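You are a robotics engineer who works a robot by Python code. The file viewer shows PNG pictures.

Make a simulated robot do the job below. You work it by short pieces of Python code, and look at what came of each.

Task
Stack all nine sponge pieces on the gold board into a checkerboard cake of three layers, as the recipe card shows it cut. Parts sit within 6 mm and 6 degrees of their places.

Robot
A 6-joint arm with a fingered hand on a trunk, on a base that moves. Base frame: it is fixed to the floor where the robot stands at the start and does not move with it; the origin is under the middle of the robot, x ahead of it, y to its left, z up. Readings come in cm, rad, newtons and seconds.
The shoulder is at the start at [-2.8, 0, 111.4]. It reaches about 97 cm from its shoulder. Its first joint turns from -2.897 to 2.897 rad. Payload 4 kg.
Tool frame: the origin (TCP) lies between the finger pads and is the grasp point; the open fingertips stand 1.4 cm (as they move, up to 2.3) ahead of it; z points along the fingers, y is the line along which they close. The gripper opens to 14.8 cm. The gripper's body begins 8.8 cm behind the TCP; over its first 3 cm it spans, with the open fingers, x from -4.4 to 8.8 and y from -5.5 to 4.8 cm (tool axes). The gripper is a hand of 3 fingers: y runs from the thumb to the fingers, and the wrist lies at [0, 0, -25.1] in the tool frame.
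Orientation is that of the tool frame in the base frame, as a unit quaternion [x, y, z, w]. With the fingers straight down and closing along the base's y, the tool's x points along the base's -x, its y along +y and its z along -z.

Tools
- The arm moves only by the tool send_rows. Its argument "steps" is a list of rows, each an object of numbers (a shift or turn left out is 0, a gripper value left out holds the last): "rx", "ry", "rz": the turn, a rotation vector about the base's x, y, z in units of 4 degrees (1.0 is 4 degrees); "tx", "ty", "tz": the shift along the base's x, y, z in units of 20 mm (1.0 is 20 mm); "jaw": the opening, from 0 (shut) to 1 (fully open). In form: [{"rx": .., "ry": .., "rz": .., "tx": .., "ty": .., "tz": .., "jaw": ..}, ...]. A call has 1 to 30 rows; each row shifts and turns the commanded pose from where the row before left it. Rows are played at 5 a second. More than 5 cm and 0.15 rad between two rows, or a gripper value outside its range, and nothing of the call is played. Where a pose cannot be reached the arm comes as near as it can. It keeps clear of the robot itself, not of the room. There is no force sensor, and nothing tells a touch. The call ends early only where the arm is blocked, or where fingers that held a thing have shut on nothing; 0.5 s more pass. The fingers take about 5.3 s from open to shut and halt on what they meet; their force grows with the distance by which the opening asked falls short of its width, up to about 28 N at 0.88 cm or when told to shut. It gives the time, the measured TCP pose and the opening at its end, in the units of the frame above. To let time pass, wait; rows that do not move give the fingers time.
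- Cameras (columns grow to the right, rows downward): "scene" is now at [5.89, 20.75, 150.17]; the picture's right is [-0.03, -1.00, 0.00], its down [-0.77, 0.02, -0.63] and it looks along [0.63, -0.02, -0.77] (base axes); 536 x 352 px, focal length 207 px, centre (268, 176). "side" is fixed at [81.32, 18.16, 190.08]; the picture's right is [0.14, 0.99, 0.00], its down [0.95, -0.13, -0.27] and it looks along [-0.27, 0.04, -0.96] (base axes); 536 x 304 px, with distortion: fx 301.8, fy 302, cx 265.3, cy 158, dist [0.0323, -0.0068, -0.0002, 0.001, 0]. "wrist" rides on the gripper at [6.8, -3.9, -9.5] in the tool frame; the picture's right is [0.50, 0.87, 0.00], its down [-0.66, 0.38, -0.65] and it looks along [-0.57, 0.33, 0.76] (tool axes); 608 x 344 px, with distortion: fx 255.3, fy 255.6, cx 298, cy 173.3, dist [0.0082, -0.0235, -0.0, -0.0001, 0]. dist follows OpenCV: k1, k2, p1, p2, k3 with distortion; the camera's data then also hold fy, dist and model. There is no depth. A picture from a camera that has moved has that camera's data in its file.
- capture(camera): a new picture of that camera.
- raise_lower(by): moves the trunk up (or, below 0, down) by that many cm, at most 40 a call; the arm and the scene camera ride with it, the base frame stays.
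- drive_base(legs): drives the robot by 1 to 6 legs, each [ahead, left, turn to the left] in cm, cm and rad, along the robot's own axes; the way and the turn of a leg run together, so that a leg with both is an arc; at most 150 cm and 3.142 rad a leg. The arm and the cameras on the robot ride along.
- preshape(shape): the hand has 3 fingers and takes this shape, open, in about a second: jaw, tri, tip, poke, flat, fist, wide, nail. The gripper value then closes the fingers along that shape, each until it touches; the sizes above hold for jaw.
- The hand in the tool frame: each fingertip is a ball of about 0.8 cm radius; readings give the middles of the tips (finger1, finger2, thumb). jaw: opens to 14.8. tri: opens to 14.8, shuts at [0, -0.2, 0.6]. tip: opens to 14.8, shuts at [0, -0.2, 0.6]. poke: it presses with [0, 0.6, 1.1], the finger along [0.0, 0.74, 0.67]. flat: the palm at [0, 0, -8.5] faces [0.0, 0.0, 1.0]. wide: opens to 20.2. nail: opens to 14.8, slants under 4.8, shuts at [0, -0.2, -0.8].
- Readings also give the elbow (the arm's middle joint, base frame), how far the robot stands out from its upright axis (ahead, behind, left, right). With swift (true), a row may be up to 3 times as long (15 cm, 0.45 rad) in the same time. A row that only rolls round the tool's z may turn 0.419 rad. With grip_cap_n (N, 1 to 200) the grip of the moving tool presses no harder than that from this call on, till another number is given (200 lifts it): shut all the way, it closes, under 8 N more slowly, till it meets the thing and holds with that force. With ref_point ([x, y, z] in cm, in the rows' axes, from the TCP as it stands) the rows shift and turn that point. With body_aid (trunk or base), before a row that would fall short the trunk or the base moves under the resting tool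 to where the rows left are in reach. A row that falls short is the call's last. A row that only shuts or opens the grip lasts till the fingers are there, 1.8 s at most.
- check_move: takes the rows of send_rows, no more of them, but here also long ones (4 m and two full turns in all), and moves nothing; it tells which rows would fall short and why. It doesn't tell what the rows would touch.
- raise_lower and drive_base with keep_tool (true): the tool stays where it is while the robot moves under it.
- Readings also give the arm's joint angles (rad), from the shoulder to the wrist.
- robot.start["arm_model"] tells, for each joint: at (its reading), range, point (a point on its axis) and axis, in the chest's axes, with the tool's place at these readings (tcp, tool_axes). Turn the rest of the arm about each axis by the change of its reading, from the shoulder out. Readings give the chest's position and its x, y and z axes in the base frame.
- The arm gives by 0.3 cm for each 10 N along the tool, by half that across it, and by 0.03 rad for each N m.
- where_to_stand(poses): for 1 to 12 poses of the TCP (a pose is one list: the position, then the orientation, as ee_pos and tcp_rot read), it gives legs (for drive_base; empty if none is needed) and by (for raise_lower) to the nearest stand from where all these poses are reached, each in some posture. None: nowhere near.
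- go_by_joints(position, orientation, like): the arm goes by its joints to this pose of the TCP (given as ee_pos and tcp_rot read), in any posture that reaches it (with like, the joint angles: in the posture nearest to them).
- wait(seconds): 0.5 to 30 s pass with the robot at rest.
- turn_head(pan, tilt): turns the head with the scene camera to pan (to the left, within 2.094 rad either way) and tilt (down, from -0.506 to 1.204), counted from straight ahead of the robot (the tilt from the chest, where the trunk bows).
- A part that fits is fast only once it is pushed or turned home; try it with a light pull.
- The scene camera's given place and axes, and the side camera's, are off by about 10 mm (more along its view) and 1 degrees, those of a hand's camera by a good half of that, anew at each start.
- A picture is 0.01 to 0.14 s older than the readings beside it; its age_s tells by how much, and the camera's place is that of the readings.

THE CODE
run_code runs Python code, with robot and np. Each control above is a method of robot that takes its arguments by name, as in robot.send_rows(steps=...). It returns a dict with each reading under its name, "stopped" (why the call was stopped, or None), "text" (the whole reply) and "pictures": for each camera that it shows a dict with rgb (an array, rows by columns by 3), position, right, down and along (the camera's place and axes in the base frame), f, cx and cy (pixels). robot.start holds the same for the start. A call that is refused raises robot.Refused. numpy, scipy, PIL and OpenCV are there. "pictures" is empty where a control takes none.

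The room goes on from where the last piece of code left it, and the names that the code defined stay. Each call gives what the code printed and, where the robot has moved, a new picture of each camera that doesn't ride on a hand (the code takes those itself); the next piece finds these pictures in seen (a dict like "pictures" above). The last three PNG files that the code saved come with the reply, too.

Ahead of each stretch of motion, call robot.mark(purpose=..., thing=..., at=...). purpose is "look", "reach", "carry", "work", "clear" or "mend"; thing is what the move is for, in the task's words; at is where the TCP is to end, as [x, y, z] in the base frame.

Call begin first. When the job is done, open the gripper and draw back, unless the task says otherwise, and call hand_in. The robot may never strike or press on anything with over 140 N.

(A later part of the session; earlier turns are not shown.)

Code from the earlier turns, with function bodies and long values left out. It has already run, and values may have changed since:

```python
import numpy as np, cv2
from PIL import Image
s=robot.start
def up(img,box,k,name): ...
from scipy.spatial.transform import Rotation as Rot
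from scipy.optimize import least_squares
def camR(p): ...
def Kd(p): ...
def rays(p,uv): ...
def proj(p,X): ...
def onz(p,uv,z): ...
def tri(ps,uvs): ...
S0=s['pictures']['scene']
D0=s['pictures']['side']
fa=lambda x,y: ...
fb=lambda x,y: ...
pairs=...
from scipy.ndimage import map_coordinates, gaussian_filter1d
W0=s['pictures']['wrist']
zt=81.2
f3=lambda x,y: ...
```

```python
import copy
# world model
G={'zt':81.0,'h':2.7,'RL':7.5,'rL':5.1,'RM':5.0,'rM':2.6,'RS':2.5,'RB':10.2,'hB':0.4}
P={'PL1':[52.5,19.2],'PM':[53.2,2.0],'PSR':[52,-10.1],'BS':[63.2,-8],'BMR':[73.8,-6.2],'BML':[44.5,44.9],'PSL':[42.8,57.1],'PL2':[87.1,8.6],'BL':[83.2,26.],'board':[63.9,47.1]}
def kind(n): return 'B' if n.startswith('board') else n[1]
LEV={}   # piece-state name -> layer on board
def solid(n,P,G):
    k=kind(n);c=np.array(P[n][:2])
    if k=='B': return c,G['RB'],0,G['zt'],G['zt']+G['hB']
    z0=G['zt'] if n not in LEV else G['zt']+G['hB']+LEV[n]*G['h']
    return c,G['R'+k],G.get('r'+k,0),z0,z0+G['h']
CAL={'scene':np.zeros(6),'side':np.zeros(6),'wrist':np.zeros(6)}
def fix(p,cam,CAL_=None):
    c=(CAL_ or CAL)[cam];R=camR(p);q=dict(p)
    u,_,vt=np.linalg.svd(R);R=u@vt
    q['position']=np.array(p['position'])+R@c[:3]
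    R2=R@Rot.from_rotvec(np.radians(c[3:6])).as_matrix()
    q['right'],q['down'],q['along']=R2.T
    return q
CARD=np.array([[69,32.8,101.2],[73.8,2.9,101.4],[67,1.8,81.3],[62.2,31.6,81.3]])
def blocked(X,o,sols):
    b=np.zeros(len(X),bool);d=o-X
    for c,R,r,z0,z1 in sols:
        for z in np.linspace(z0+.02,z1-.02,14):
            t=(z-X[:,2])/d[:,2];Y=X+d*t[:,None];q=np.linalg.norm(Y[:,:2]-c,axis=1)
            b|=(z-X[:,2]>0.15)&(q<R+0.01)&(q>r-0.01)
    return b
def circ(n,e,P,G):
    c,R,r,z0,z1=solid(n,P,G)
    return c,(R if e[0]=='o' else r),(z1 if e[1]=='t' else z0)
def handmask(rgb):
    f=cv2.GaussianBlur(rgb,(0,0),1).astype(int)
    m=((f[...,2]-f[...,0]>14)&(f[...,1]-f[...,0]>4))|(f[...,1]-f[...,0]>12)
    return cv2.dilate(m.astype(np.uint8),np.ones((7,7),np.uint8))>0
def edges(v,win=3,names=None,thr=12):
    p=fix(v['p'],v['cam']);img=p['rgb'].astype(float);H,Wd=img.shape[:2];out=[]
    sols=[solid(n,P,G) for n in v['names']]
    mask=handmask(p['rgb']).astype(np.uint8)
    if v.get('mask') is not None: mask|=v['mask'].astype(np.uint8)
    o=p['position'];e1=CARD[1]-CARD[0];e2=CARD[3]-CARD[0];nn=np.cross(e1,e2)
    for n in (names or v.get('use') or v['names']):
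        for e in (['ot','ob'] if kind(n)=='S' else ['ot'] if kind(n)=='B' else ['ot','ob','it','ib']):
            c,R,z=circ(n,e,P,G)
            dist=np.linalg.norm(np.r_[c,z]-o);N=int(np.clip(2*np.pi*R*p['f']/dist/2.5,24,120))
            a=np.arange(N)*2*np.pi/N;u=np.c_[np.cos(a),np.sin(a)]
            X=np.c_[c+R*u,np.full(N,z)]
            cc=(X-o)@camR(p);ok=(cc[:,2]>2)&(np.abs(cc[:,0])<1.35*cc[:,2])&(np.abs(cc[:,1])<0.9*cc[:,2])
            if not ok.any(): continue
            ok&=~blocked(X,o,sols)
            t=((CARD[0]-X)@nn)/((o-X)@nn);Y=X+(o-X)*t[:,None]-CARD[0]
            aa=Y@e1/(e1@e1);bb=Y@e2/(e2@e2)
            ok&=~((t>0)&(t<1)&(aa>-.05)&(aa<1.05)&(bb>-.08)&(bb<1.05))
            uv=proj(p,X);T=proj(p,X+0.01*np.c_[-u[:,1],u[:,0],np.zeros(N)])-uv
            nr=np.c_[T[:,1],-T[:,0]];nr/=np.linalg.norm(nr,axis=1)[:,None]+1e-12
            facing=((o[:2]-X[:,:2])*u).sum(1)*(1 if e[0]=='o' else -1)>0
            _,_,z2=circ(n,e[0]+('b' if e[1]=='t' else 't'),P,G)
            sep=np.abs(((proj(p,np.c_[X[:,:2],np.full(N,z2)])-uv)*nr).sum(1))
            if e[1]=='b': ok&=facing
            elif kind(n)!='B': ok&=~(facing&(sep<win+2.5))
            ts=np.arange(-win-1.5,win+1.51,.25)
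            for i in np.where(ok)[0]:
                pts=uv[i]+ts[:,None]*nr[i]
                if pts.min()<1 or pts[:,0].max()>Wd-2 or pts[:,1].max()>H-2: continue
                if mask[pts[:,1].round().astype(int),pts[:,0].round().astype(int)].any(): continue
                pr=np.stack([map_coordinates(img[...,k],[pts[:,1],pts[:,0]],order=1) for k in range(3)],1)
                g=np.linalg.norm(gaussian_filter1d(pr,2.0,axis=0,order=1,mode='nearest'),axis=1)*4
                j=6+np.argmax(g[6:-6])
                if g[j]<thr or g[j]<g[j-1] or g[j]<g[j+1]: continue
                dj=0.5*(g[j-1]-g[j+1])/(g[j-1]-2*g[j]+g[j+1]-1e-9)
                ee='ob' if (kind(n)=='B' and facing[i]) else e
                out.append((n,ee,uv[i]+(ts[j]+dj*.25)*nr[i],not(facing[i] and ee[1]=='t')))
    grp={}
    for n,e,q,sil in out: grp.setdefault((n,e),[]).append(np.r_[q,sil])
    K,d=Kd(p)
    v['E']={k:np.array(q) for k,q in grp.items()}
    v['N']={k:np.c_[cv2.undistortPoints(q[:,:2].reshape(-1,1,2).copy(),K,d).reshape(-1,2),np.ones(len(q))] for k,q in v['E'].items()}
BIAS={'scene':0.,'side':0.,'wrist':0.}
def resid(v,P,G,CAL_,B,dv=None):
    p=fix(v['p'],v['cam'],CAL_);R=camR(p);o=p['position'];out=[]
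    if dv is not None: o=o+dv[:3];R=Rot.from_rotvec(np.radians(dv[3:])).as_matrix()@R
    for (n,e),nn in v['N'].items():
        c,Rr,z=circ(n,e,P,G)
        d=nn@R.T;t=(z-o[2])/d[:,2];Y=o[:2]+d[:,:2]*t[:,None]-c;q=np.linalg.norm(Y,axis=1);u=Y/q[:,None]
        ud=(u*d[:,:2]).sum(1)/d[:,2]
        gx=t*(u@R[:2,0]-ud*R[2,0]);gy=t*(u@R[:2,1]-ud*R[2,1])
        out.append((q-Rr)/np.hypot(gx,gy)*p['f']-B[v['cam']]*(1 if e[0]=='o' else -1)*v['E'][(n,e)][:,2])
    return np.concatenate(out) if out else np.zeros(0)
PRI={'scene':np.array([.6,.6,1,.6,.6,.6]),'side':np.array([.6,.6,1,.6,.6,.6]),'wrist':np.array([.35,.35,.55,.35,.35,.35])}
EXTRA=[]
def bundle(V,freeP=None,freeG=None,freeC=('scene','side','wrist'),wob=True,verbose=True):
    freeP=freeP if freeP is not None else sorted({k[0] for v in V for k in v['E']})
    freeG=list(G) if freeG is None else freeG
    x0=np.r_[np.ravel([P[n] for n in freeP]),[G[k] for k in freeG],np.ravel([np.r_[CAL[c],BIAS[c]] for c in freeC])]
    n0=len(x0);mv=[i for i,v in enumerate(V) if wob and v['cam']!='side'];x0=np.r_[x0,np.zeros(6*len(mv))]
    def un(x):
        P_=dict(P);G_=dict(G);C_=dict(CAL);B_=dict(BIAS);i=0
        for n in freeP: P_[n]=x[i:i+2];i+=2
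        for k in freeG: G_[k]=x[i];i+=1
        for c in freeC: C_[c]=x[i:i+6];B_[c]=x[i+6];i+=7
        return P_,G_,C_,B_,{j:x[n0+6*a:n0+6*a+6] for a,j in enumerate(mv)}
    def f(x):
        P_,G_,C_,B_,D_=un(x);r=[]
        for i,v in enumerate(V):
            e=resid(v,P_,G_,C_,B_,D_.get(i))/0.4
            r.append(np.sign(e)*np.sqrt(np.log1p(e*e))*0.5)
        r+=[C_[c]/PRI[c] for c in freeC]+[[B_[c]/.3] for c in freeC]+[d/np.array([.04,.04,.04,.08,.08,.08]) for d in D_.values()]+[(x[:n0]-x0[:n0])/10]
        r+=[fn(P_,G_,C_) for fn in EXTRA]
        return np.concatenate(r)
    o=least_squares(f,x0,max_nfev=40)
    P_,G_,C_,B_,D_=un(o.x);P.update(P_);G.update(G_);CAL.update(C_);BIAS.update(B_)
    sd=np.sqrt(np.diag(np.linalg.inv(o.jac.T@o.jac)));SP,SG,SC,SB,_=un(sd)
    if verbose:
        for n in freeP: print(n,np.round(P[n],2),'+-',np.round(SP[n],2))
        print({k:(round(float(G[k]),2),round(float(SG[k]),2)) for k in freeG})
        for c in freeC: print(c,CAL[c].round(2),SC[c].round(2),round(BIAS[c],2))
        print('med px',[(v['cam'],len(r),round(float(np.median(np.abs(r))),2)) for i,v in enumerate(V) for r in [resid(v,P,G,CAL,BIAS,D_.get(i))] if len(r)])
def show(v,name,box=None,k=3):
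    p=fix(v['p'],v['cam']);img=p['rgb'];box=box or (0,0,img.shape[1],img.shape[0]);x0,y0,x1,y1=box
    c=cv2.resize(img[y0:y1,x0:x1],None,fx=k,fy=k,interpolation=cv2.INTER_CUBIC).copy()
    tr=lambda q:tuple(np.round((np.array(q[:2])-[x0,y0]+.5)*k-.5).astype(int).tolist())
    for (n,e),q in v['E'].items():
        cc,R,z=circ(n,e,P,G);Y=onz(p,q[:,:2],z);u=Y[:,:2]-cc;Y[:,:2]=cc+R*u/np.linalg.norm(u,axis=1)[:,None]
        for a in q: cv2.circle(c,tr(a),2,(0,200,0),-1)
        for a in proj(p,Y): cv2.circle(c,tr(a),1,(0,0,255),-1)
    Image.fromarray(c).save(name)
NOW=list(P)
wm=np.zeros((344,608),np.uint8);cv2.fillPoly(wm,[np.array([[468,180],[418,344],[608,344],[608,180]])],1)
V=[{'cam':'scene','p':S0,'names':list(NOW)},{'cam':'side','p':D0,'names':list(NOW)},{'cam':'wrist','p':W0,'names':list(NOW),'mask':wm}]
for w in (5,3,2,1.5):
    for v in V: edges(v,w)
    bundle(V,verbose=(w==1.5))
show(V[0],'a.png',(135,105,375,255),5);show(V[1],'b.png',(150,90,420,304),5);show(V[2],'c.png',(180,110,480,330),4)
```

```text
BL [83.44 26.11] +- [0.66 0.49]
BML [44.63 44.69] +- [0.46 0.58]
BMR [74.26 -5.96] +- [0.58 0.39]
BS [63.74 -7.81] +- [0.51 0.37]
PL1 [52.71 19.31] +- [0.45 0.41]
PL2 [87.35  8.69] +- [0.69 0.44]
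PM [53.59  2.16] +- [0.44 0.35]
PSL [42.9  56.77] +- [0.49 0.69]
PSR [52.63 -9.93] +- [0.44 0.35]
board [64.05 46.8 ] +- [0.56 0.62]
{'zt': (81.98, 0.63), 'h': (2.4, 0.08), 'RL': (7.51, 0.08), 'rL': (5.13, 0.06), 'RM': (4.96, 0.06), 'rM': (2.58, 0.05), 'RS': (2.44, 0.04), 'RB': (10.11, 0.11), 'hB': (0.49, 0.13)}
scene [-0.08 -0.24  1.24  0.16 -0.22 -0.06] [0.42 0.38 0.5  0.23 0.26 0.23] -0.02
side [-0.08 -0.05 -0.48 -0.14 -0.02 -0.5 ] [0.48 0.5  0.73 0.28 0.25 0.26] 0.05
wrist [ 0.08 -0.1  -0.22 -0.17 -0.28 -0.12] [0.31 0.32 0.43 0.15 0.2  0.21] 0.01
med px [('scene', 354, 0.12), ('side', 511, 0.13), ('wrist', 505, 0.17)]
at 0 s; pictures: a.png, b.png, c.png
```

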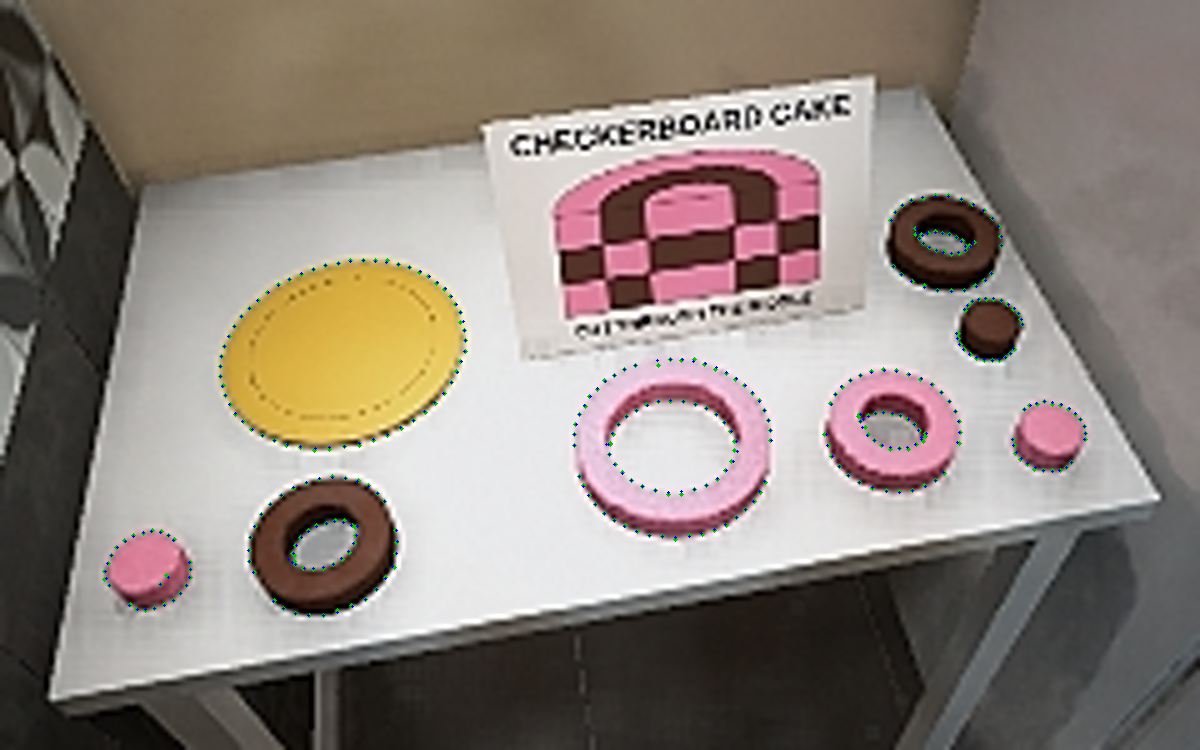

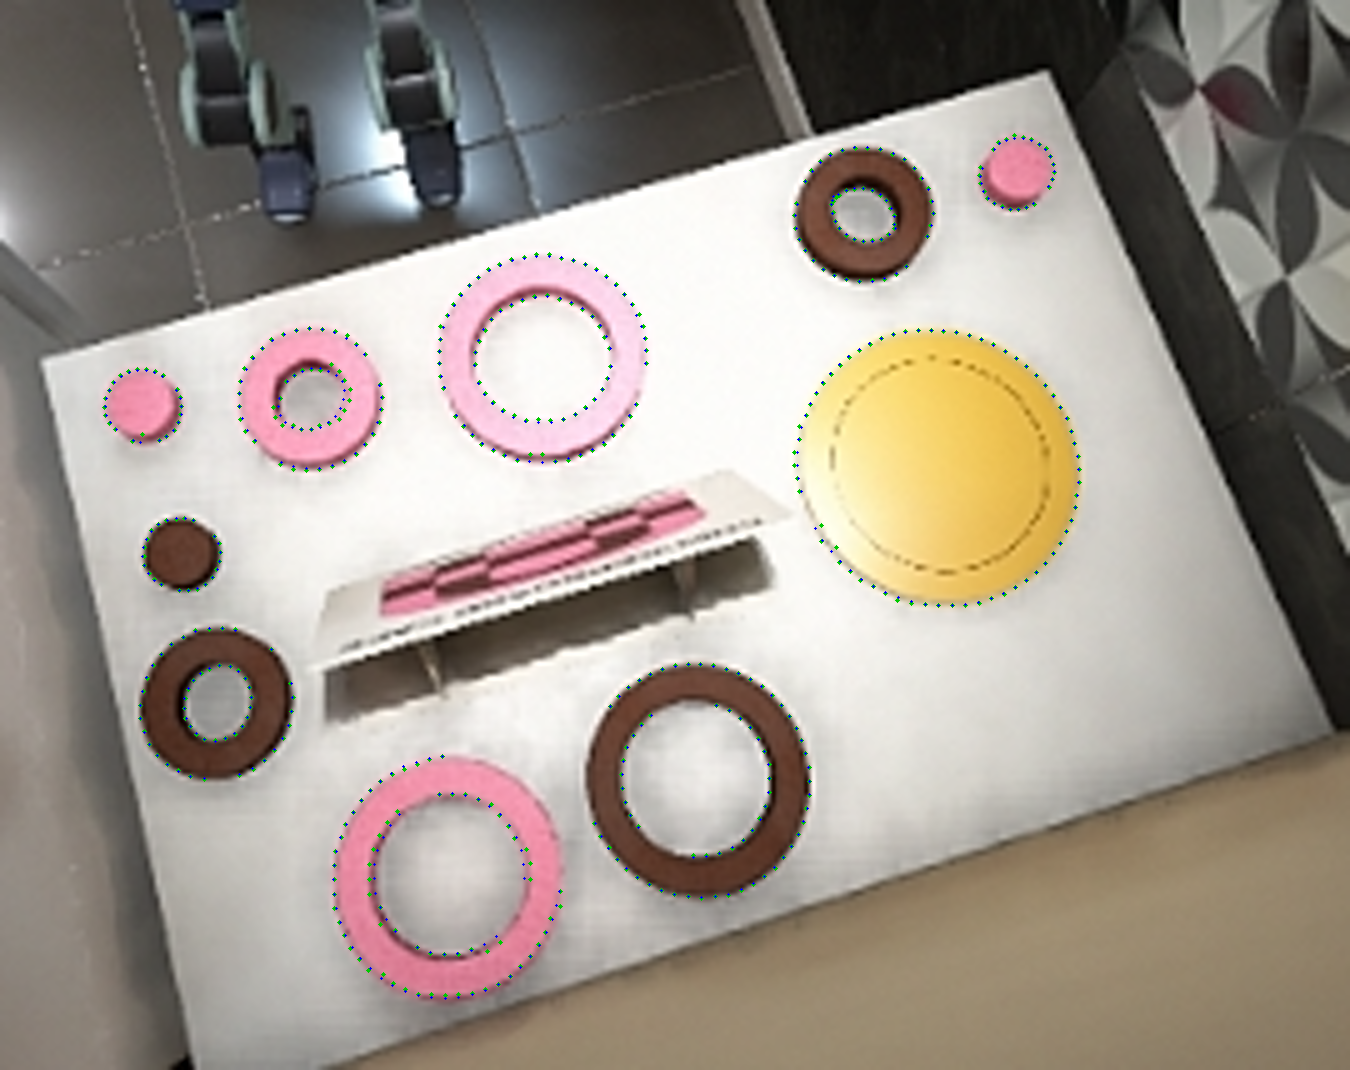

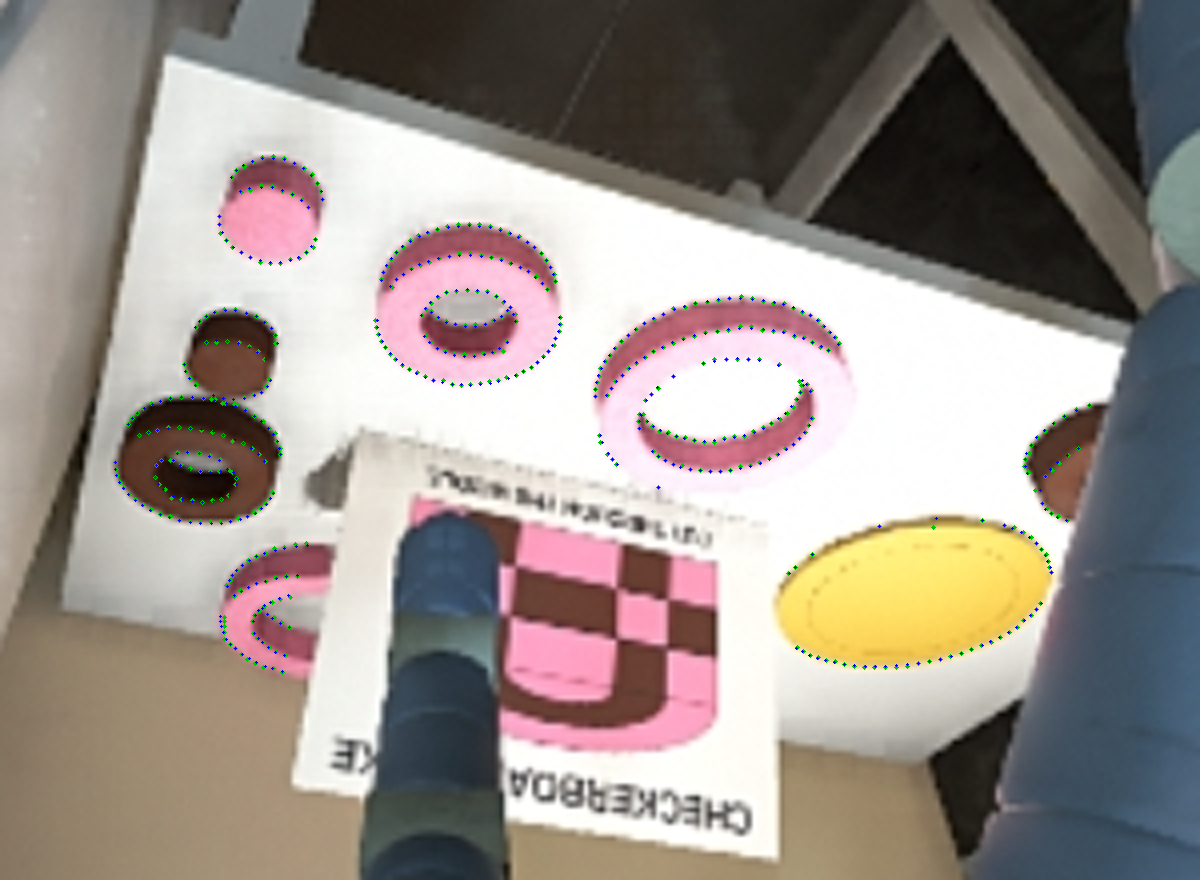

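```python
Sf,Df,Wf=fix(S0,'scene'),fix(D0,'side'),fix(W0,'wrist')
T={k:tri([Sf,Df],[fa(*a),fb(*b)])[0] for k,(a,b) in pairs.items()}
d=T['tFL']-T['tFR'];TH=np.arctan2(-d[0],d[1]);print('theta',TH)
RM_=Rot.from_euler('z',TH).as_matrix()
room=lambda X:np.asarray(X,float)@RM_
base=lambda U:np.asarray(U,float)@RM_.T
for k in ('tFL','tFR','cardTL','cardTR','cardBL','cardBR'): print(k,room(T[k]).round(1))
CARD=np.array([T[k] for k in ('cardTL','cardTR','cardBR','cardBL')])
for n in P: print(n,room(np.r_[P[n],0]).round(1)[:2])
for k,b in {'tBL':(1335,733),'backedge':(320,1068),'foot1':(441,697),'foot2':(693,620)}.items(): print(k,room(onz(Df,[fb(*b)],G['zt'])).round(1))
# wall corners: vertical lines seen in two cameras
def vline(obs):
    A=[];b=[]
    for p,uv in obs:
        v=rays(p,[uv])[0];n=np.array([-v[1],v[0]]);n/=np.linalg.norm(n);A.append(n);b.append(n@p['position'][:2])
    x=np.linalg.lstsq(np.array(A),np.array(b),rcond=None)[0];return room(np.r_[x,0])[:2].round(1),(np.array(A)@x-b).round(1)
f2=lambda x,y:((x+.5)/2-.5,(y+.5)/2-.5)
print('back-left corner',vline([(Sf,f3(258,10)),(Sf,f3(455,385)),(Df,f3(1590,697)),(Df,f3(1302,707))]))
print('back-right corner',vline([(Sf,f3(1072,5)),(Sf,f3(985,350)),(Wf,f2(312,680)),(Wf,f2(375,510))]))
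print('block front corner',vline([(Sf,f3(1590,205)),(Sf,f3(1200,630)),(Df,f3(10,68)),(Df,f3(440,440)),(Wf,f2(220,440))]))
# finger links in the tool frame
Rt=Rot.from_quat(s['tcp_rot']).as_matrix();tp=np.array(s['ee_pos'])
def inplane(p,uv,az,off):
    o=(p['position']-tp)@Rt;v=rays(p,[uv])[0]@Rt;e=np.array([np.cos(az),np.sin(az),0]);n=np.array([-e[1],e[0],0])
    if o@n<0:n=-n
    X=o+v*(off-o@n)/(v@n);return round(X@e,2),round(X[2],2)
print('thumb',[inplane(Wf,f2(*q),-np.pi/2,.9) for q in [(157,157),(100,310)]])
print('f1',[inplane(Wf,f2(*q),np.pi/6,.9) for q in [(980,159),(1025,314)]])
print('tips px',proj(Wf,np.array(s['fingertips'])@Rt.T+tp)*2)
f7=lambda x,y:(390+(x+.5)/7-.5,100+(y+.5)/7-.5)
print('f2 scene',[inplane(Sf,f7(*q),5*np.pi/6,o) for q,o in [((110,594),0),((151,569),.9),((250,526),.9),((455,487),0)]])
PSI=np.radians(33)
def quat(psi=None): return (Rot.from_euler('z',PSI if psi is None else psi)*Rot.from_quat([0,1,0,0])).as_quat()
print(robot.where_to_stand(poses=[[*map(float,P[n]),84.,*map(float,quat())] for n in P]))
```

```text
theta 0.1697032949830931
tFL [44.1 54.6 81.9]
tFR [ 44.1 -25.3  82. ]
cardTL [ 73.7  20.8 101.3]
cardTR [ 73.7  -9.4 101.3]
cardBL [66.9 20.7 82.1]
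cardBR [66.9 -9.4 81.9]
PL1 [55.2 10.1]
PM [53.2 -6.9]
PSR [ 50.2 -18.7]
BS [ 61.5 -18.5]
BMR [ 72.2 -18.4]
BML [51.5 36.5]
PSL [51.9 48.7]
PL2 [87.6 -6.2]
BL [86.6 11.6]
board [71.  35.3]
tBL [[96.6 54.8 82. ]]
backedge [[ 96.7 -17.5  82. ]]
foot1 [[76.3 -3.6 82. ]]
foot2 [[76.4 14.9 82. ]]
back-left corner (array([97. , 56.8]), array([ 0.2, -0.2,  0. , -0. ]))
back-right corner (array([ 92.7, -27.8]), array([-0.1,  0.1,  0.1, -0.1]))
block front corner (array([ 35.7, -28.5]), array([-0.2,  0.3,  0.6, -0.6, -0.1]))
thumb [(np.float64(8.41), np.float64(-1.73)), (np.float64(7.19), np.float64(-4.87))]
f1 [(np.float64(7.9), np.float64(-1.1)), (np.float64(6.66), np.float64(-4.54))]
tips px [[951.58917204 158.58032939]
 [596.44157082 503.87910068]
 [245.36769106 156.06613873]]
f2 scene [(np.float64(7.88), np.float64(0.5)), (np.float64(7.31), np.float64(-1.95)), (np.float64(6.19), np.float64(-5.03)), (np.float64(3.65), np.float64(-8.53))]
{'stopped': None, 'text': 'legs: [[30.0, 15.0, 0.0], [0.0, 0.0, 0.262]]\nby: -10.0', 'legs': [[30.0, 15.0, 0.0], [0.0, 0.0, 0.262]], 'by': -10.0, 'pictures': {}}
at 0 s; pictures: scene, side
```

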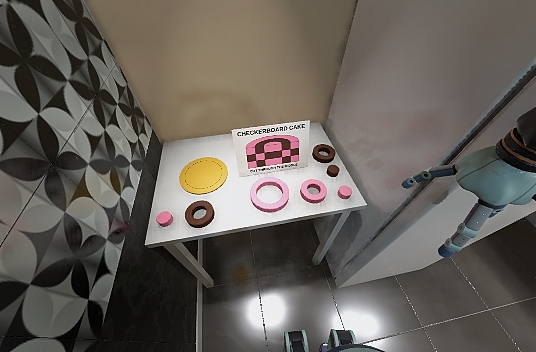

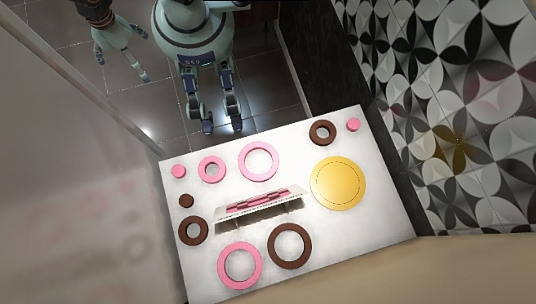

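```python
AM=s['arm_model'];q0=np.array(AM['at'])
def fk(q):
    R=np.eye(3);t=np.zeros(3);pts=[]
    for i in range(7):
        a=np.array(AM['axis'][i]);p=np.array(AM['point'][i]);pts.append(R@p+t)
        if np.linalg.norm(a)<.5: continue
        Ri=Rot.from_rotvec(a/np.linalg.norm(a)*(q[i]-q0[i])).as_matrix()
        t=t+R@(p-Ri@p);R=R@Ri
    return R@np.array(AM['tcp'])+t,R@np.array(AM['tool_axes']).T,np.array(pts)
def ik(X,Rw,cp,cR,qi=None):
    idx=[0,1,3,4,5,6];qi=q0.copy() if qi is None else np.array(qi,float)
    def f(x):
        q=qi.copy();q[idx]=x;p,R,_=fk(q)
        return np.r_[cp+cR@p-X,30*Rot.from_matrix(cR@R@Rw.T).as_rotvec()]
    rg=np.array(AM['range'])[idx]
    o=least_squares(f,qi[idx],bounds=(rg[:,0],rg[:,1]));q=qi.copy();q[idx]=o.x
    return q,np.abs(o.fun).max(),cp+fk(q)[2]@cR.T
def Raz(az): return (Rot.from_euler('z',np.radians(az-210)+TH)*Rot.from_quat([0,1,0,0])).as_matrix()
cR0=np.array(s['chest axes']).T;cp0=np.array(s['chest position'])
for st in [(27,9),(29,9)]:
    cp=base([*st,0])+RM_@cp0;cR=RM_@cR0;print(st,base([*st,0]))
    for n,az in [('PSL',220),('BML',220),('PL1',220),('PM',200),('PSR',190),('BS',190),('BMR',185),('BL',240),('PL2',240),('board',220)]:
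        q,e,pts=ik(np.r_[P[n],83.8],Raz(az),cp,cR)
        print(n,q.round(2),round(e,2),'elbow',room(pts[3]).round(0),room(pts[4]).round(0),'wrist',room(pts[5]).round(0))
```

```text
(27, 9) [25.09213364 13.43074196  0.        ]
PSL [-0.97  0.65  0.    1.88 -0.23  0.54 -0.59] 0.0 elbow [ 43.  30. 137.] [ 47.  38. 129.] wrist [ 52.  49. 109.]
BML [-0.79  0.49  0.    2.22 -0.31  0.35 -0.67] 0.0 elbow [ 43.  24. 140.] [ 48.  30. 131.] wrist [ 52.  36. 109.]
PL1 [-0.04  0.36  0.    2.47 -0.04  0.17 -1.67] 0.0 elbow [ 46.  10. 142.] [ 51.  10. 132.] wrist [ 55.  10. 109.]
PM [ 0.5   0.4   0.    2.41  0.32  0.22 -2.2 ] 0.0 elbow [ 45.   0. 142.] [ 50.  -3. 132.] wrist [ 53.  -7. 109.]
PSR [ 0.81  0.48  0.    2.26  0.33  0.32 -2.35] 0.0 elbow [ 43.  -6. 140.] [ 47. -12. 131.] wrist [ 50. -19. 109.]
BS [ 0.63  0.58  0.    1.97  0.18  0.49 -2.01] 0.0 elbow [ 47.  -5. 138.] [ 54. -11. 130.] wrist [ 62. -18. 109.]
BMR [ 0.52  0.72  0.    1.62  0.11  0.68 -1.74] 0.0 elbow [ 52.  -5. 133.] [ 60. -10. 127.] wrist [ 72. -18. 109.]
BL [-0.05  0.86  0.    1.27 -0.01  0.87 -2.04] 0.0 elbow [ 58.  10. 128.] [ 69.  11. 124.] wrist [ 87.  12. 109.]
PL2 [ 0.23  0.93  0.    1.12  0.04  0.95 -2.35] 0.0 elbow [ 58.   1. 126.] [ 69.  -1. 123.] wrist [ 88.  -6. 109.]
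board [-0.52  0.69  0.    1.68 -0.12  0.65 -1.14] 0.0 elbow [ 51.  22. 134.] [ 59.  27. 128.] wrist [ 71.  35. 109.]
(29, 9) [27.06340348 13.76852178  0.        ]
PSL [-1.    0.63  0.    1.92 -0.25  0.52 -0.54] 0.0 elbow [ 44.  30. 137.] [ 48.  38. 129.] wrist [ 52.  49. 109.]
BML [-0.83  0.48  0.    2.26 -0.34  0.32 -0.59] 0.0 elbow [ 45.  24. 141.] [ 49.  30. 131.] wrist [ 52.  36. 109.]
PL1 [-0.05  0.34  0.    2.53 -0.05  0.13 -1.65] 0.0 elbow [ 47.  10. 143.] [ 52.  10. 132.] wrist [ 55.  10. 109.]
PM [ 0.53  0.38  0.    2.46  0.4   0.19 -2.31] 0.0 elbow [ 46.  -0. 142.] [ 51.  -3. 132.] wrist [ 53.  -7. 109.]
PSR [ 0.85  0.47  0.    2.3   0.37  0.3  -2.43] 0.0 elbow [ 44.  -6. 141.] [ 48. -12. 131.] wrist [ 50. -19. 109.]
BS [ 0.66  0.55  0.    2.03  0.2   0.45 -2.06] 0.0 elbow [ 49.  -5. 138.] [ 55. -11. 130.] wrist [ 62. -18. 109.]
BMR [ 0.54  0.69  0.    1.7   0.12  0.64 -1.77] 0.0 elbow [ 53.  -5. 134.] [ 61. -10. 128.] wrist [ 72. -18. 109.]
BL [-0.05  0.81  0.    1.38 -0.01  0.81 -2.04] 0.0 elbow [ 59.  10. 130.] [ 70.  11. 125.] wrist [ 87.  12. 109.]
PL2 [ 0.24  0.88  0.    1.24  0.04  0.89 -2.36] 0.0 elbow [ 59.   1. 128.] [ 70.  -1. 124.] wrist [ 88.  -6. 109.]
board [-0.54  0.66  0.    1.75 -0.13  0.61 -1.11] 0.0 elbow [ 52.  22. 135.] [ 60.  27. 128.] wrist [ 71.  35. 109.]
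at 0 s; pictures: none, as the robot has not moved
```

```python
robot.mark(purpose="reach",thing="sponge pieces",at=[51.5,4.6,114.4])
r=robot.drive_base(legs=[[24.6,11.2,0.17]]);print(r['text'])
L=r
c=robot.capture(camera='wrist');print(c['text']);W1=c['pictures']['wrist']
up(W1['rgb'],(0,0,608,344),2,'a.png')
```

```text
t: 2.2
ee_pos: [51.12, 4.58, 114.5]
tcp_rot: [-0.084, 0.997, 0.0, 0.0]
grip_width: 14.78
shape: jaw
fingertips: [[7.08, 4.1, 0.6], [-7.19, 4.16, 0.55], [0.04, -8.14, 0.59]]
joint angles: [0.492, -0.279, 0.0, 2.105, 0.073, 1.19, -2.086]
elbow: [19.11, 15.66, 148.91]
trunk travel left (down, up): [-26.4, 5.3]
robot x, y, heading: [23.12, 13.35, 0.167]
stands out: [34.3, 28.5, 33.7, 26.0]
chest position: [17.47, 12.03, 111.61]
chest axes: [[0.9757, 0.1658, -0.1432], [-0.1675, 0.9859, -0.0001], [0.1411, 0.0241, 0.9897]]
head pan, tilt: [-0.03, 0.885]
taken
at 2 s; pictures: scene, side, a.png
```

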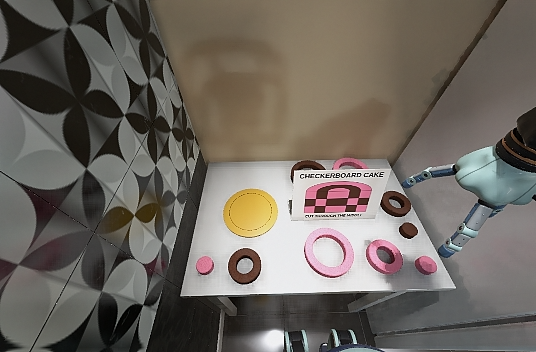

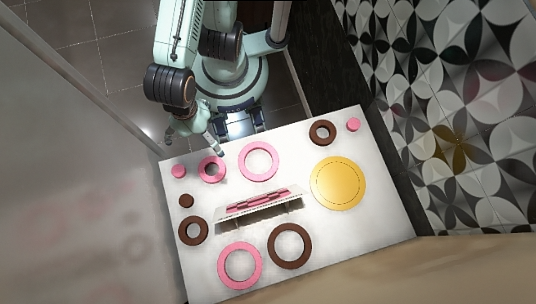

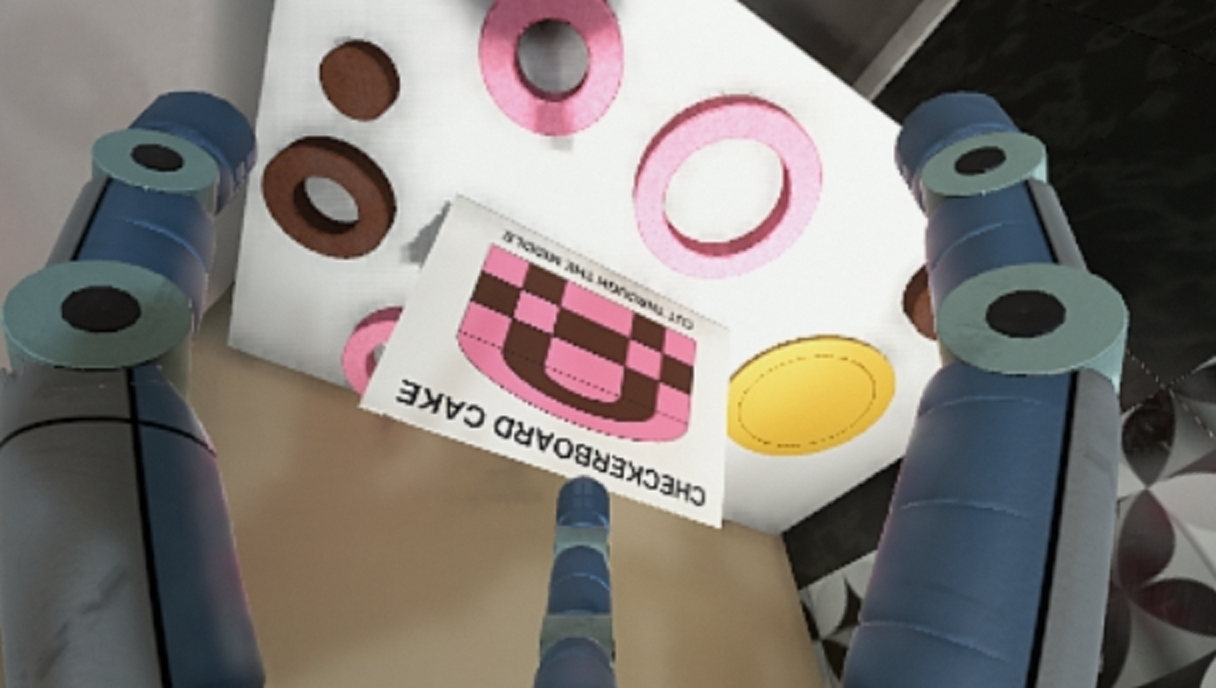

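```python
S1,D1=seen['scene'],seen['side']
V0=V
V=[V0[1],{'cam':'scene','p':S1,'names':list(NOW)},{'cam':'wrist','p':W1,'names':list(NOW),'mask':wm}]
for w in (4,2,1.5):
    for v in V: edges(v,w)
    bundle(V,verbose=(w==1.5))
print('with pre-drive views')
bundle(V+[V0[0],V0[2]])
show(V[2],'c.png',(100,0,500,250),3)
def armpts(r):
    return np.array(r['chest position'])+fk(np.array(r['joint angles']))[2]@np.array(r['chest axes'])
pts=armpts(L);Df=fix(D1,'side');uv=proj(Df,pts);print(uv.round(1),((pts-Df['position'])@Df['along']).round(1))
im=cv2.resize(D1['rgb'][0:180,120:320],None,fx=6,fy=6,interpolation=cv2.INTER_CUBIC).copy()
for q in uv: cv2.circle(im,(int((q[0]-120+.5)*6),int((q[1]+.5)*6)),4,(255,0,0),-1)
ax=np.array(AM['axis'][5])@np.array(L['chest axes'])
for k in range(-7,8):
    q=proj(Df,pts[5]+k*ax)[0];cv2.circle(im,(int((q[0]-120+.5)*6),int((q[1]+.5)*6)),2,(255,255,0),-1)
Image.fromarray(im).save('a.png')
up(S1['rgb'],(150,120,480,352),4,'b.png')
```

```text
BL [83.36 26.15] +- [0.54 0.41]
BML [44.55 44.76] +- [0.39 0.51]
BMR [74.15 -5.9 ] +- [0.47 0.39]
BS [63.62 -7.74] +- [0.4  0.39]
PL1 [52.61 19.37] +- [0.36 0.34]
PL2 [87.27  8.75] +- [0.57 0.38]
PM [53.5   2.22] +- [0.35 0.34]
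PSL [42.85 56.85] +- [0.42 0.62]
PSR [52.49 -9.88] +- [0.37 0.4 ]
board [63.98 46.88] +- [0.44 0.54]
{'zt': (82.0, 0.68), 'h': (2.37, 0.08), 'RL': (7.55, 0.08), 'rL': (5.11, 0.06), 'RM': (4.99, 0.06), 'rM': (2.59, 0.04), 'RS': (2.45, 0.03), 'RB': (10.14, 0.12), 'hB': (0.4, 0.14)}
scene [ 0.   -0.41  1.32  0.07 -0.33 -0.08] [0.43 0.36 0.5  0.19 0.24 0.23] -0.02
side [-0.03 -0.09 -0.49 -0.11 -0.01 -0.45] [0.45 0.48 0.76 0.26 0.23 0.26] 0.01
wrist [ 0.11 -0.14 -0.21 -0.28 -0.34 -0.16] [0.3  0.32 0.42 0.18 0.2  0.21] 0.01
med px [('side', 515, 0.12), ('scene', 426, 0.12), ('wrist', 567, 0.16)]
with pre-drive views
BL [83.13 26.17] +- [0.38 0.34]
BML [44.36 44.61] +- [0.3 0.3]
BMR [74.05 -5.83] +- [0.38 0.35]
BS [63.56 -7.69] +- [0.37 0.34]
PL1 [52.49 19.31] +- [0.32 0.3 ]
PL2 [87.1   8.84] +- [0.4  0.36]
PM [53.43  2.21] +- [0.34 0.32]
PSL [42.62 56.67] +- [0.31 0.31]
PSR [52.48 -9.86] +- [0.36 0.33]
board [63.72 46.78] +- [0.33 0.32]
{'zt': (82.16, 0.41), 'h': (2.4, 0.05), 'RL': (7.53, 0.03), 'rL': (5.09, 0.03), 'RM': (4.98, 0.02), 'rM': (2.57, 0.02), 'RS': (2.45, 0.02), 'RB': (10.11, 0.05), 'hB': (0.47, 0.1)}
scene [ 0.19 -0.29  1.22  0.09 -0.44 -0.2 ] [0.28 0.31 0.39 0.14 0.16 0.15] -0.06
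side [-0.04 -0.18 -0.33 -0.08 -0.05 -0.64] [0.43 0.47 0.43 0.25 0.21 0.17] -0.01
wrist [ 0.1  -0.14 -0.29 -0.25 -0.2  -0.28] [0.3  0.29 0.41 0.11 0.13 0.13] -0.06
med px [('side', 515, 0.12), ('scene', 426, 0.12), ('wrist', 567, 0.16), ('scene', 354, 0.13), ('wrist', 505, 0.18)]
[[ 226.2   63.6]
 [ 221.6   39.1]
 [ 220.     7.4]
 [ 209.  -101. ]
 [ 193.7  -48.1]
 [ 172.    85.6]
 [ 182.   102.4]] [108.9  92.4  82.1  56.6  54.1  56.8  63.5]
at 2 s; pictures: c.png, a.png, b.png
```

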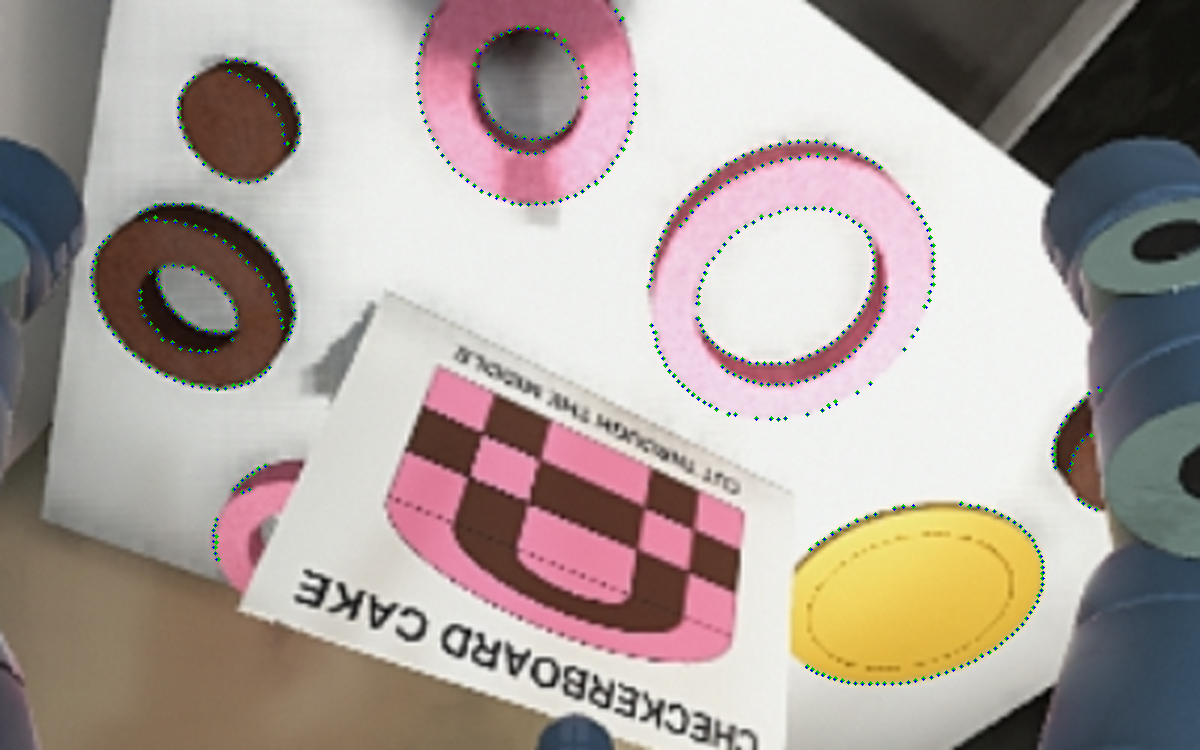

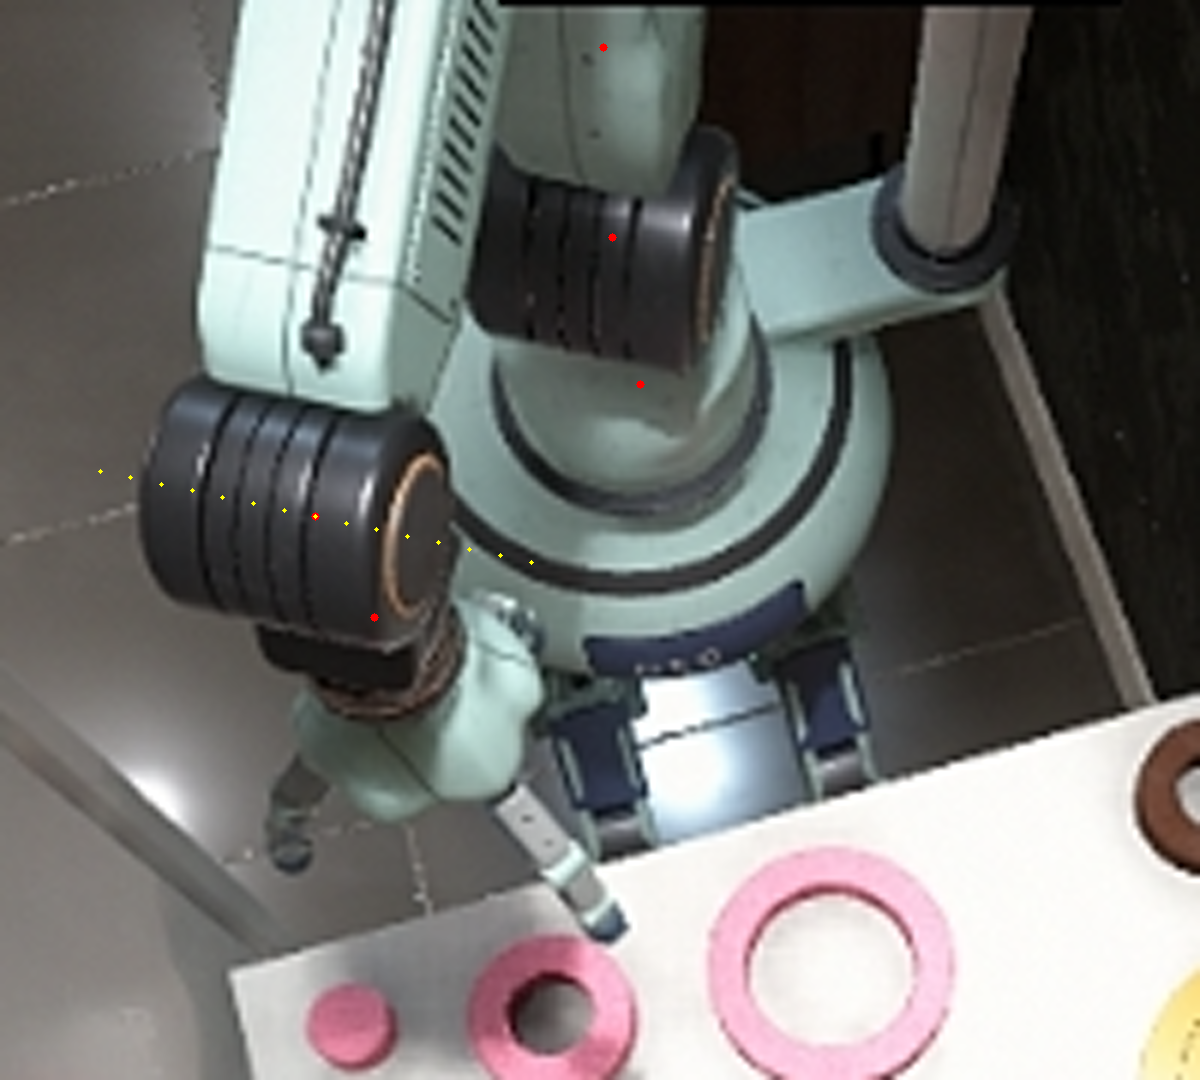

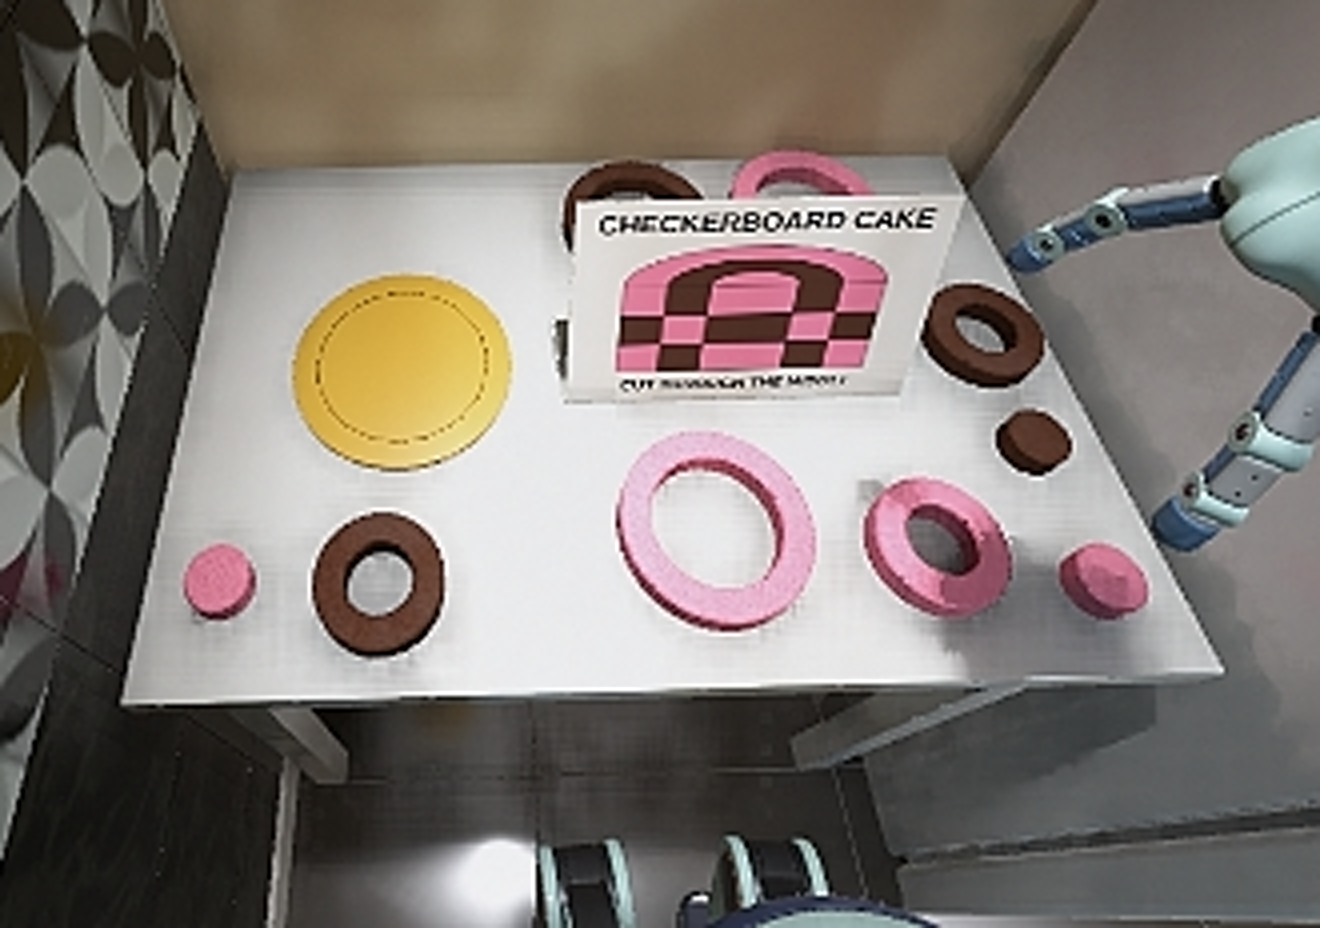

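```python
from scipy.interpolate import splprep, splev
def azof(r):
    x=Rot.from_quat(r['tcp_rot']).as_matrix()[:,0]
    return (np.degrees(np.arctan2(x[1],x[0])-TH)+30)%360
C={'pos':np.array(L['ee_pos']),'az':azof(L),'jaw':1.0,'max':14.8}
def plan(wps,az=None,width=None,vmax=3.6,acc=0.9,rad=5.,vend=0.,jr=(0,1),ar=(0,1),slow0=None,slow1=None):
    pts=[C['pos']]+[np.array(w,float) for w in wps];path=[pts[0]]
    for i in range(1,len(pts)-1):
        a,b,c=pts[i-1],pts[i],pts[i+1];la,lc=np.linalg.norm(a-b),np.linalg.norm(c-b)
        A=b+(a-b)/la*min(rad,la*.5);B=b+(c-b)/lc*min(rad,lc*.5)
        path+=[(1-t)**2*A+2*t*(1-t)*b+t*t*B for t in np.linspace(0,1,15)]
    path.append(pts[-1]);path=np.array(path);sl=np.r_[0,np.cumsum(np.linalg.norm(np.diff(path,axis=0),axis=1))];S=sl[-1]
    ss=np.linspace(0,S,801);m=(ss[1:]+ss[:-1])/2
    v=np.minimum(vmax,np.minimum(np.sqrt(2*acc*m),np.sqrt(2*acc*(S-m))))
    if slow0: v=np.minimum(v,np.sqrt(slow0[1]**2+2*acc*np.maximum(0,m-slow0[0])))
    if slow1: v=np.minimum(v,np.sqrt(slow1[1]**2+2*acc*np.maximum(0,S-m-slow1[0])))
    tt=np.r_[0,np.cumsum(np.diff(ss)/v)];daz=0 if az is None else az-C['az']
    n=int(max(np.ceil(tt[-1]),np.ceil(abs(daz)/5/(ar[1]-ar[0])),1));si=np.interp(np.linspace(0,tt[-1],n+1),tt,ss)
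    X=np.stack([np.interp(si,sl,path[:,k]) for k in range(3)],1);f=np.linspace(0,1,n+1)
    g=np.clip((f-ar[0])/(ar[1]-ar[0]),0,1);A=daz*(3*g*g-2*g**3);rows=[]
    for i in range(n):
        d=(X[i+1]-X[i])/2;row={'tx':float(d[0]),'ty':float(d[1]),'tz':float(d[2]),'rz':float((A[i+1]-A[i])/4)}
        if width is not None:
            h=np.clip((f[i+1]-jr[0])/(jr[1]-jr[0]),0,1);row['jaw']=float(C['jaw']+(width/C['max']-C['jaw'])*h)
        rows.append(row)
    return rows
LOG=[]
def send(rows,check=True,**kw):
    global L
    assert len(rows)<=30,len(rows)
    if check:
        ck=robot.check_move(steps=rows);print('check:',ck['text'][:300].replace('\n',' | '))
    L=robot.send_rows(steps=rows,**kw)
    for q in rows:
        C['pos']=C['pos']+2*np.array([q.get('tx',0),q.get('ty',0),q.get('tz',0)]);C['az']+=4*q.get('rz',0);C['jaw']=q.get('jaw',C['jaw'])
    LOG.append((copy.deepcopy(C),{k:v for k,v in L.items() if k!='pictures'}))
    print(len(rows),'rows; t',L['t'],'stopped',L['stopped'],'pos',L['ee_pos'],'err',(np.array(L['ee_pos'])-C['pos']).round(2),'az',round(azof(L),1),'rot',L['tcp_rot'],'w',L['grip_width'],L['fingertips'],'chest',L['chest position'])
    return L
def wview(use=None,wins=(6,3,2),name='a.png'):
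    p=robot.capture(camera='wrist')['pictures']['wrist']
    v={'cam':'wrist','p':p,'names':list(NOW),'use':use,'L':L,'C':copy.deepcopy(C)};edges(v,wins[0]);return v
tgt=np.r_[P['PSR'],90.5]
rows=plan([tgt+[0,1,8],tgt],az=188,width=7.6,rad=8)
ck=robot.check_move(steps=rows);print({k:v for k,v in ck.items()},len(rows))
```

```text
{'stopped': None, 'text': 'every row is in reach\nfingertips at the last pose, as now bent (base frame): [[46.3, -4.4, 89.9], [60.2, -7.4, 89.9], [50.6, -17.9, 89.9]]', 'every row is in reach': '', 'fingertips at the last pose, as now bent (base frame)': [[46.3, -4.4, 89.9], [60.2, -7.4, 89.9], [50.6, -17.9, 89.9]], 'pictures': {}} 12
at 2 s; pictures: scene, side
```

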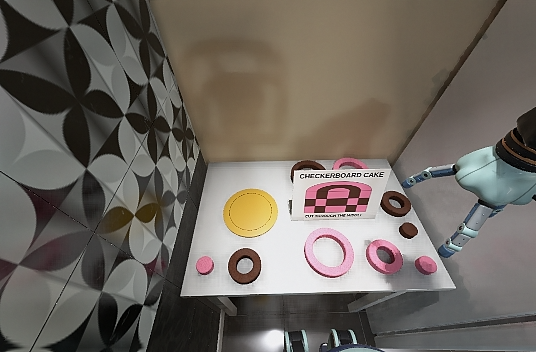

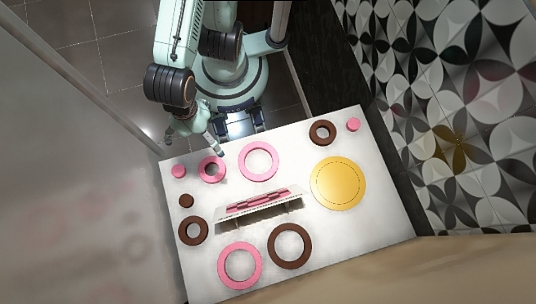

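```python
robot.mark(purpose="reach",thing="pink centre sponge piece, bottom layer",at=[*map(float,P['PSR']),84.8])
rows=plan([tgt+[0,1,8],tgt],az=188,width=7.6,rad=8,vmax=3.1,jr=(0,.8))
send(rows,check=False)
v=wview(use=['PSR','BS','PM','BMR','PL1']);V.append(v);V+= [V0[0],V0[2]]
for w in (8,4,2):
    edges(v,w);bundle(V,verbose=(w==2))
show(v,'a.png',k=2);print(L['text'])
```

```text
13 rows; t 5.2 stopped None pos [52.59, -10.02, 90.3] err [ 0.11 -0.16 -0.2 ] az 188.0 rot [0.107, 0.994, 0.002, 0.001] w 7.54 [[3.97, 2.31, 0.64], [-3.94, 2.3, 0.59], [-0.04, -4.57, 0.65]] chest [17.47, 12.03, 111.61]
BL [82.8 26.6] +- [0.23 0.23]
BML [44.25 44.89] +- [0.22 0.21]
BMR [73.81 -5.19] +- [0.22 0.21]
BS [63.39 -7.05] +- [0.21 0.19]
PL1 [52.36 19.77] +- [0.2  0.19]
PL2 [86.77  9.41] +- [0.23 0.23]
PM [53.31  2.78] +- [0.2  0.19]
PSL [42.5  56.88] +- [0.24 0.24]
PSR [52.39 -9.17] +- [0.2  0.18]
board [63.48 47.08] +- [0.23 0.23]
{'zt': (82.38, 0.37), 'h': (2.46, 0.02), 'RL': (7.51, 0.02), 'rL': (5.02, 0.02), 'RM': (4.97, 0.01), 'rM': (2.54, 0.01), 'RS': (2.44, 0.01), 'RB': (10.08, 0.04), 'hB': (0.53, 0.08)}
scene [-0.14 -0.24  1.41  0.1  -0.5  -0.26] [0.22 0.29 0.34 0.14 0.14 0.13] -0.16
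side [ 0.19 -0.3   0.19 -0.01  0.04 -0.73] [0.41 0.46 0.38 0.24 0.2  0.14] -0.09
wrist [ 0.54  0.11 -0.01 -0.24 -0.14 -0.39] [0.17 0.25 0.32 0.08 0.1  0.11] -0.23
med px [('side', 515, 0.12), ('scene', 426, 0.12), ('wrist', 567, 0.17), ('wrist', 487, 0.19), ('scene', 354, 0.13), ('wrist', 505, 0.18)]
t: 5.2
ee_pos: [52.59, -10.02, 90.3]
tcp_rot: [0.107, 0.994, 0.002, 0.001]
grip_width: 7.54
shape: jaw
fingertips: [[3.97, 2.31, 0.64], [-3.94, 2.3, 0.59], [-0.04, -4.57, 0.65]]
joint angles: [0.801, 0.33, 0.0, 2.204, 0.216, 0.518, -2.171]
elbow: [37.8, 4.09, 143.54]
joints allow a turn about the tool's z of: [5.061, -0.873]
trunk travel left (down, up): [-26.4, 5.3]
robot x, y, heading: [23.16, 13.37, 0.168]
stands out: [32.7, 28.5, 33.7, 35.3]
chest position: [17.47, 12.03, 111.61]
chest axes: [[0.9757, 0.1659, -0.1429], [-0.1677, 0.9858, 0.0], [0.1409, 0.0239, 0.9897]]
head pan, tilt: [-0.03, 0.883]
at 5 s; pictures: scene, side, a.png
```

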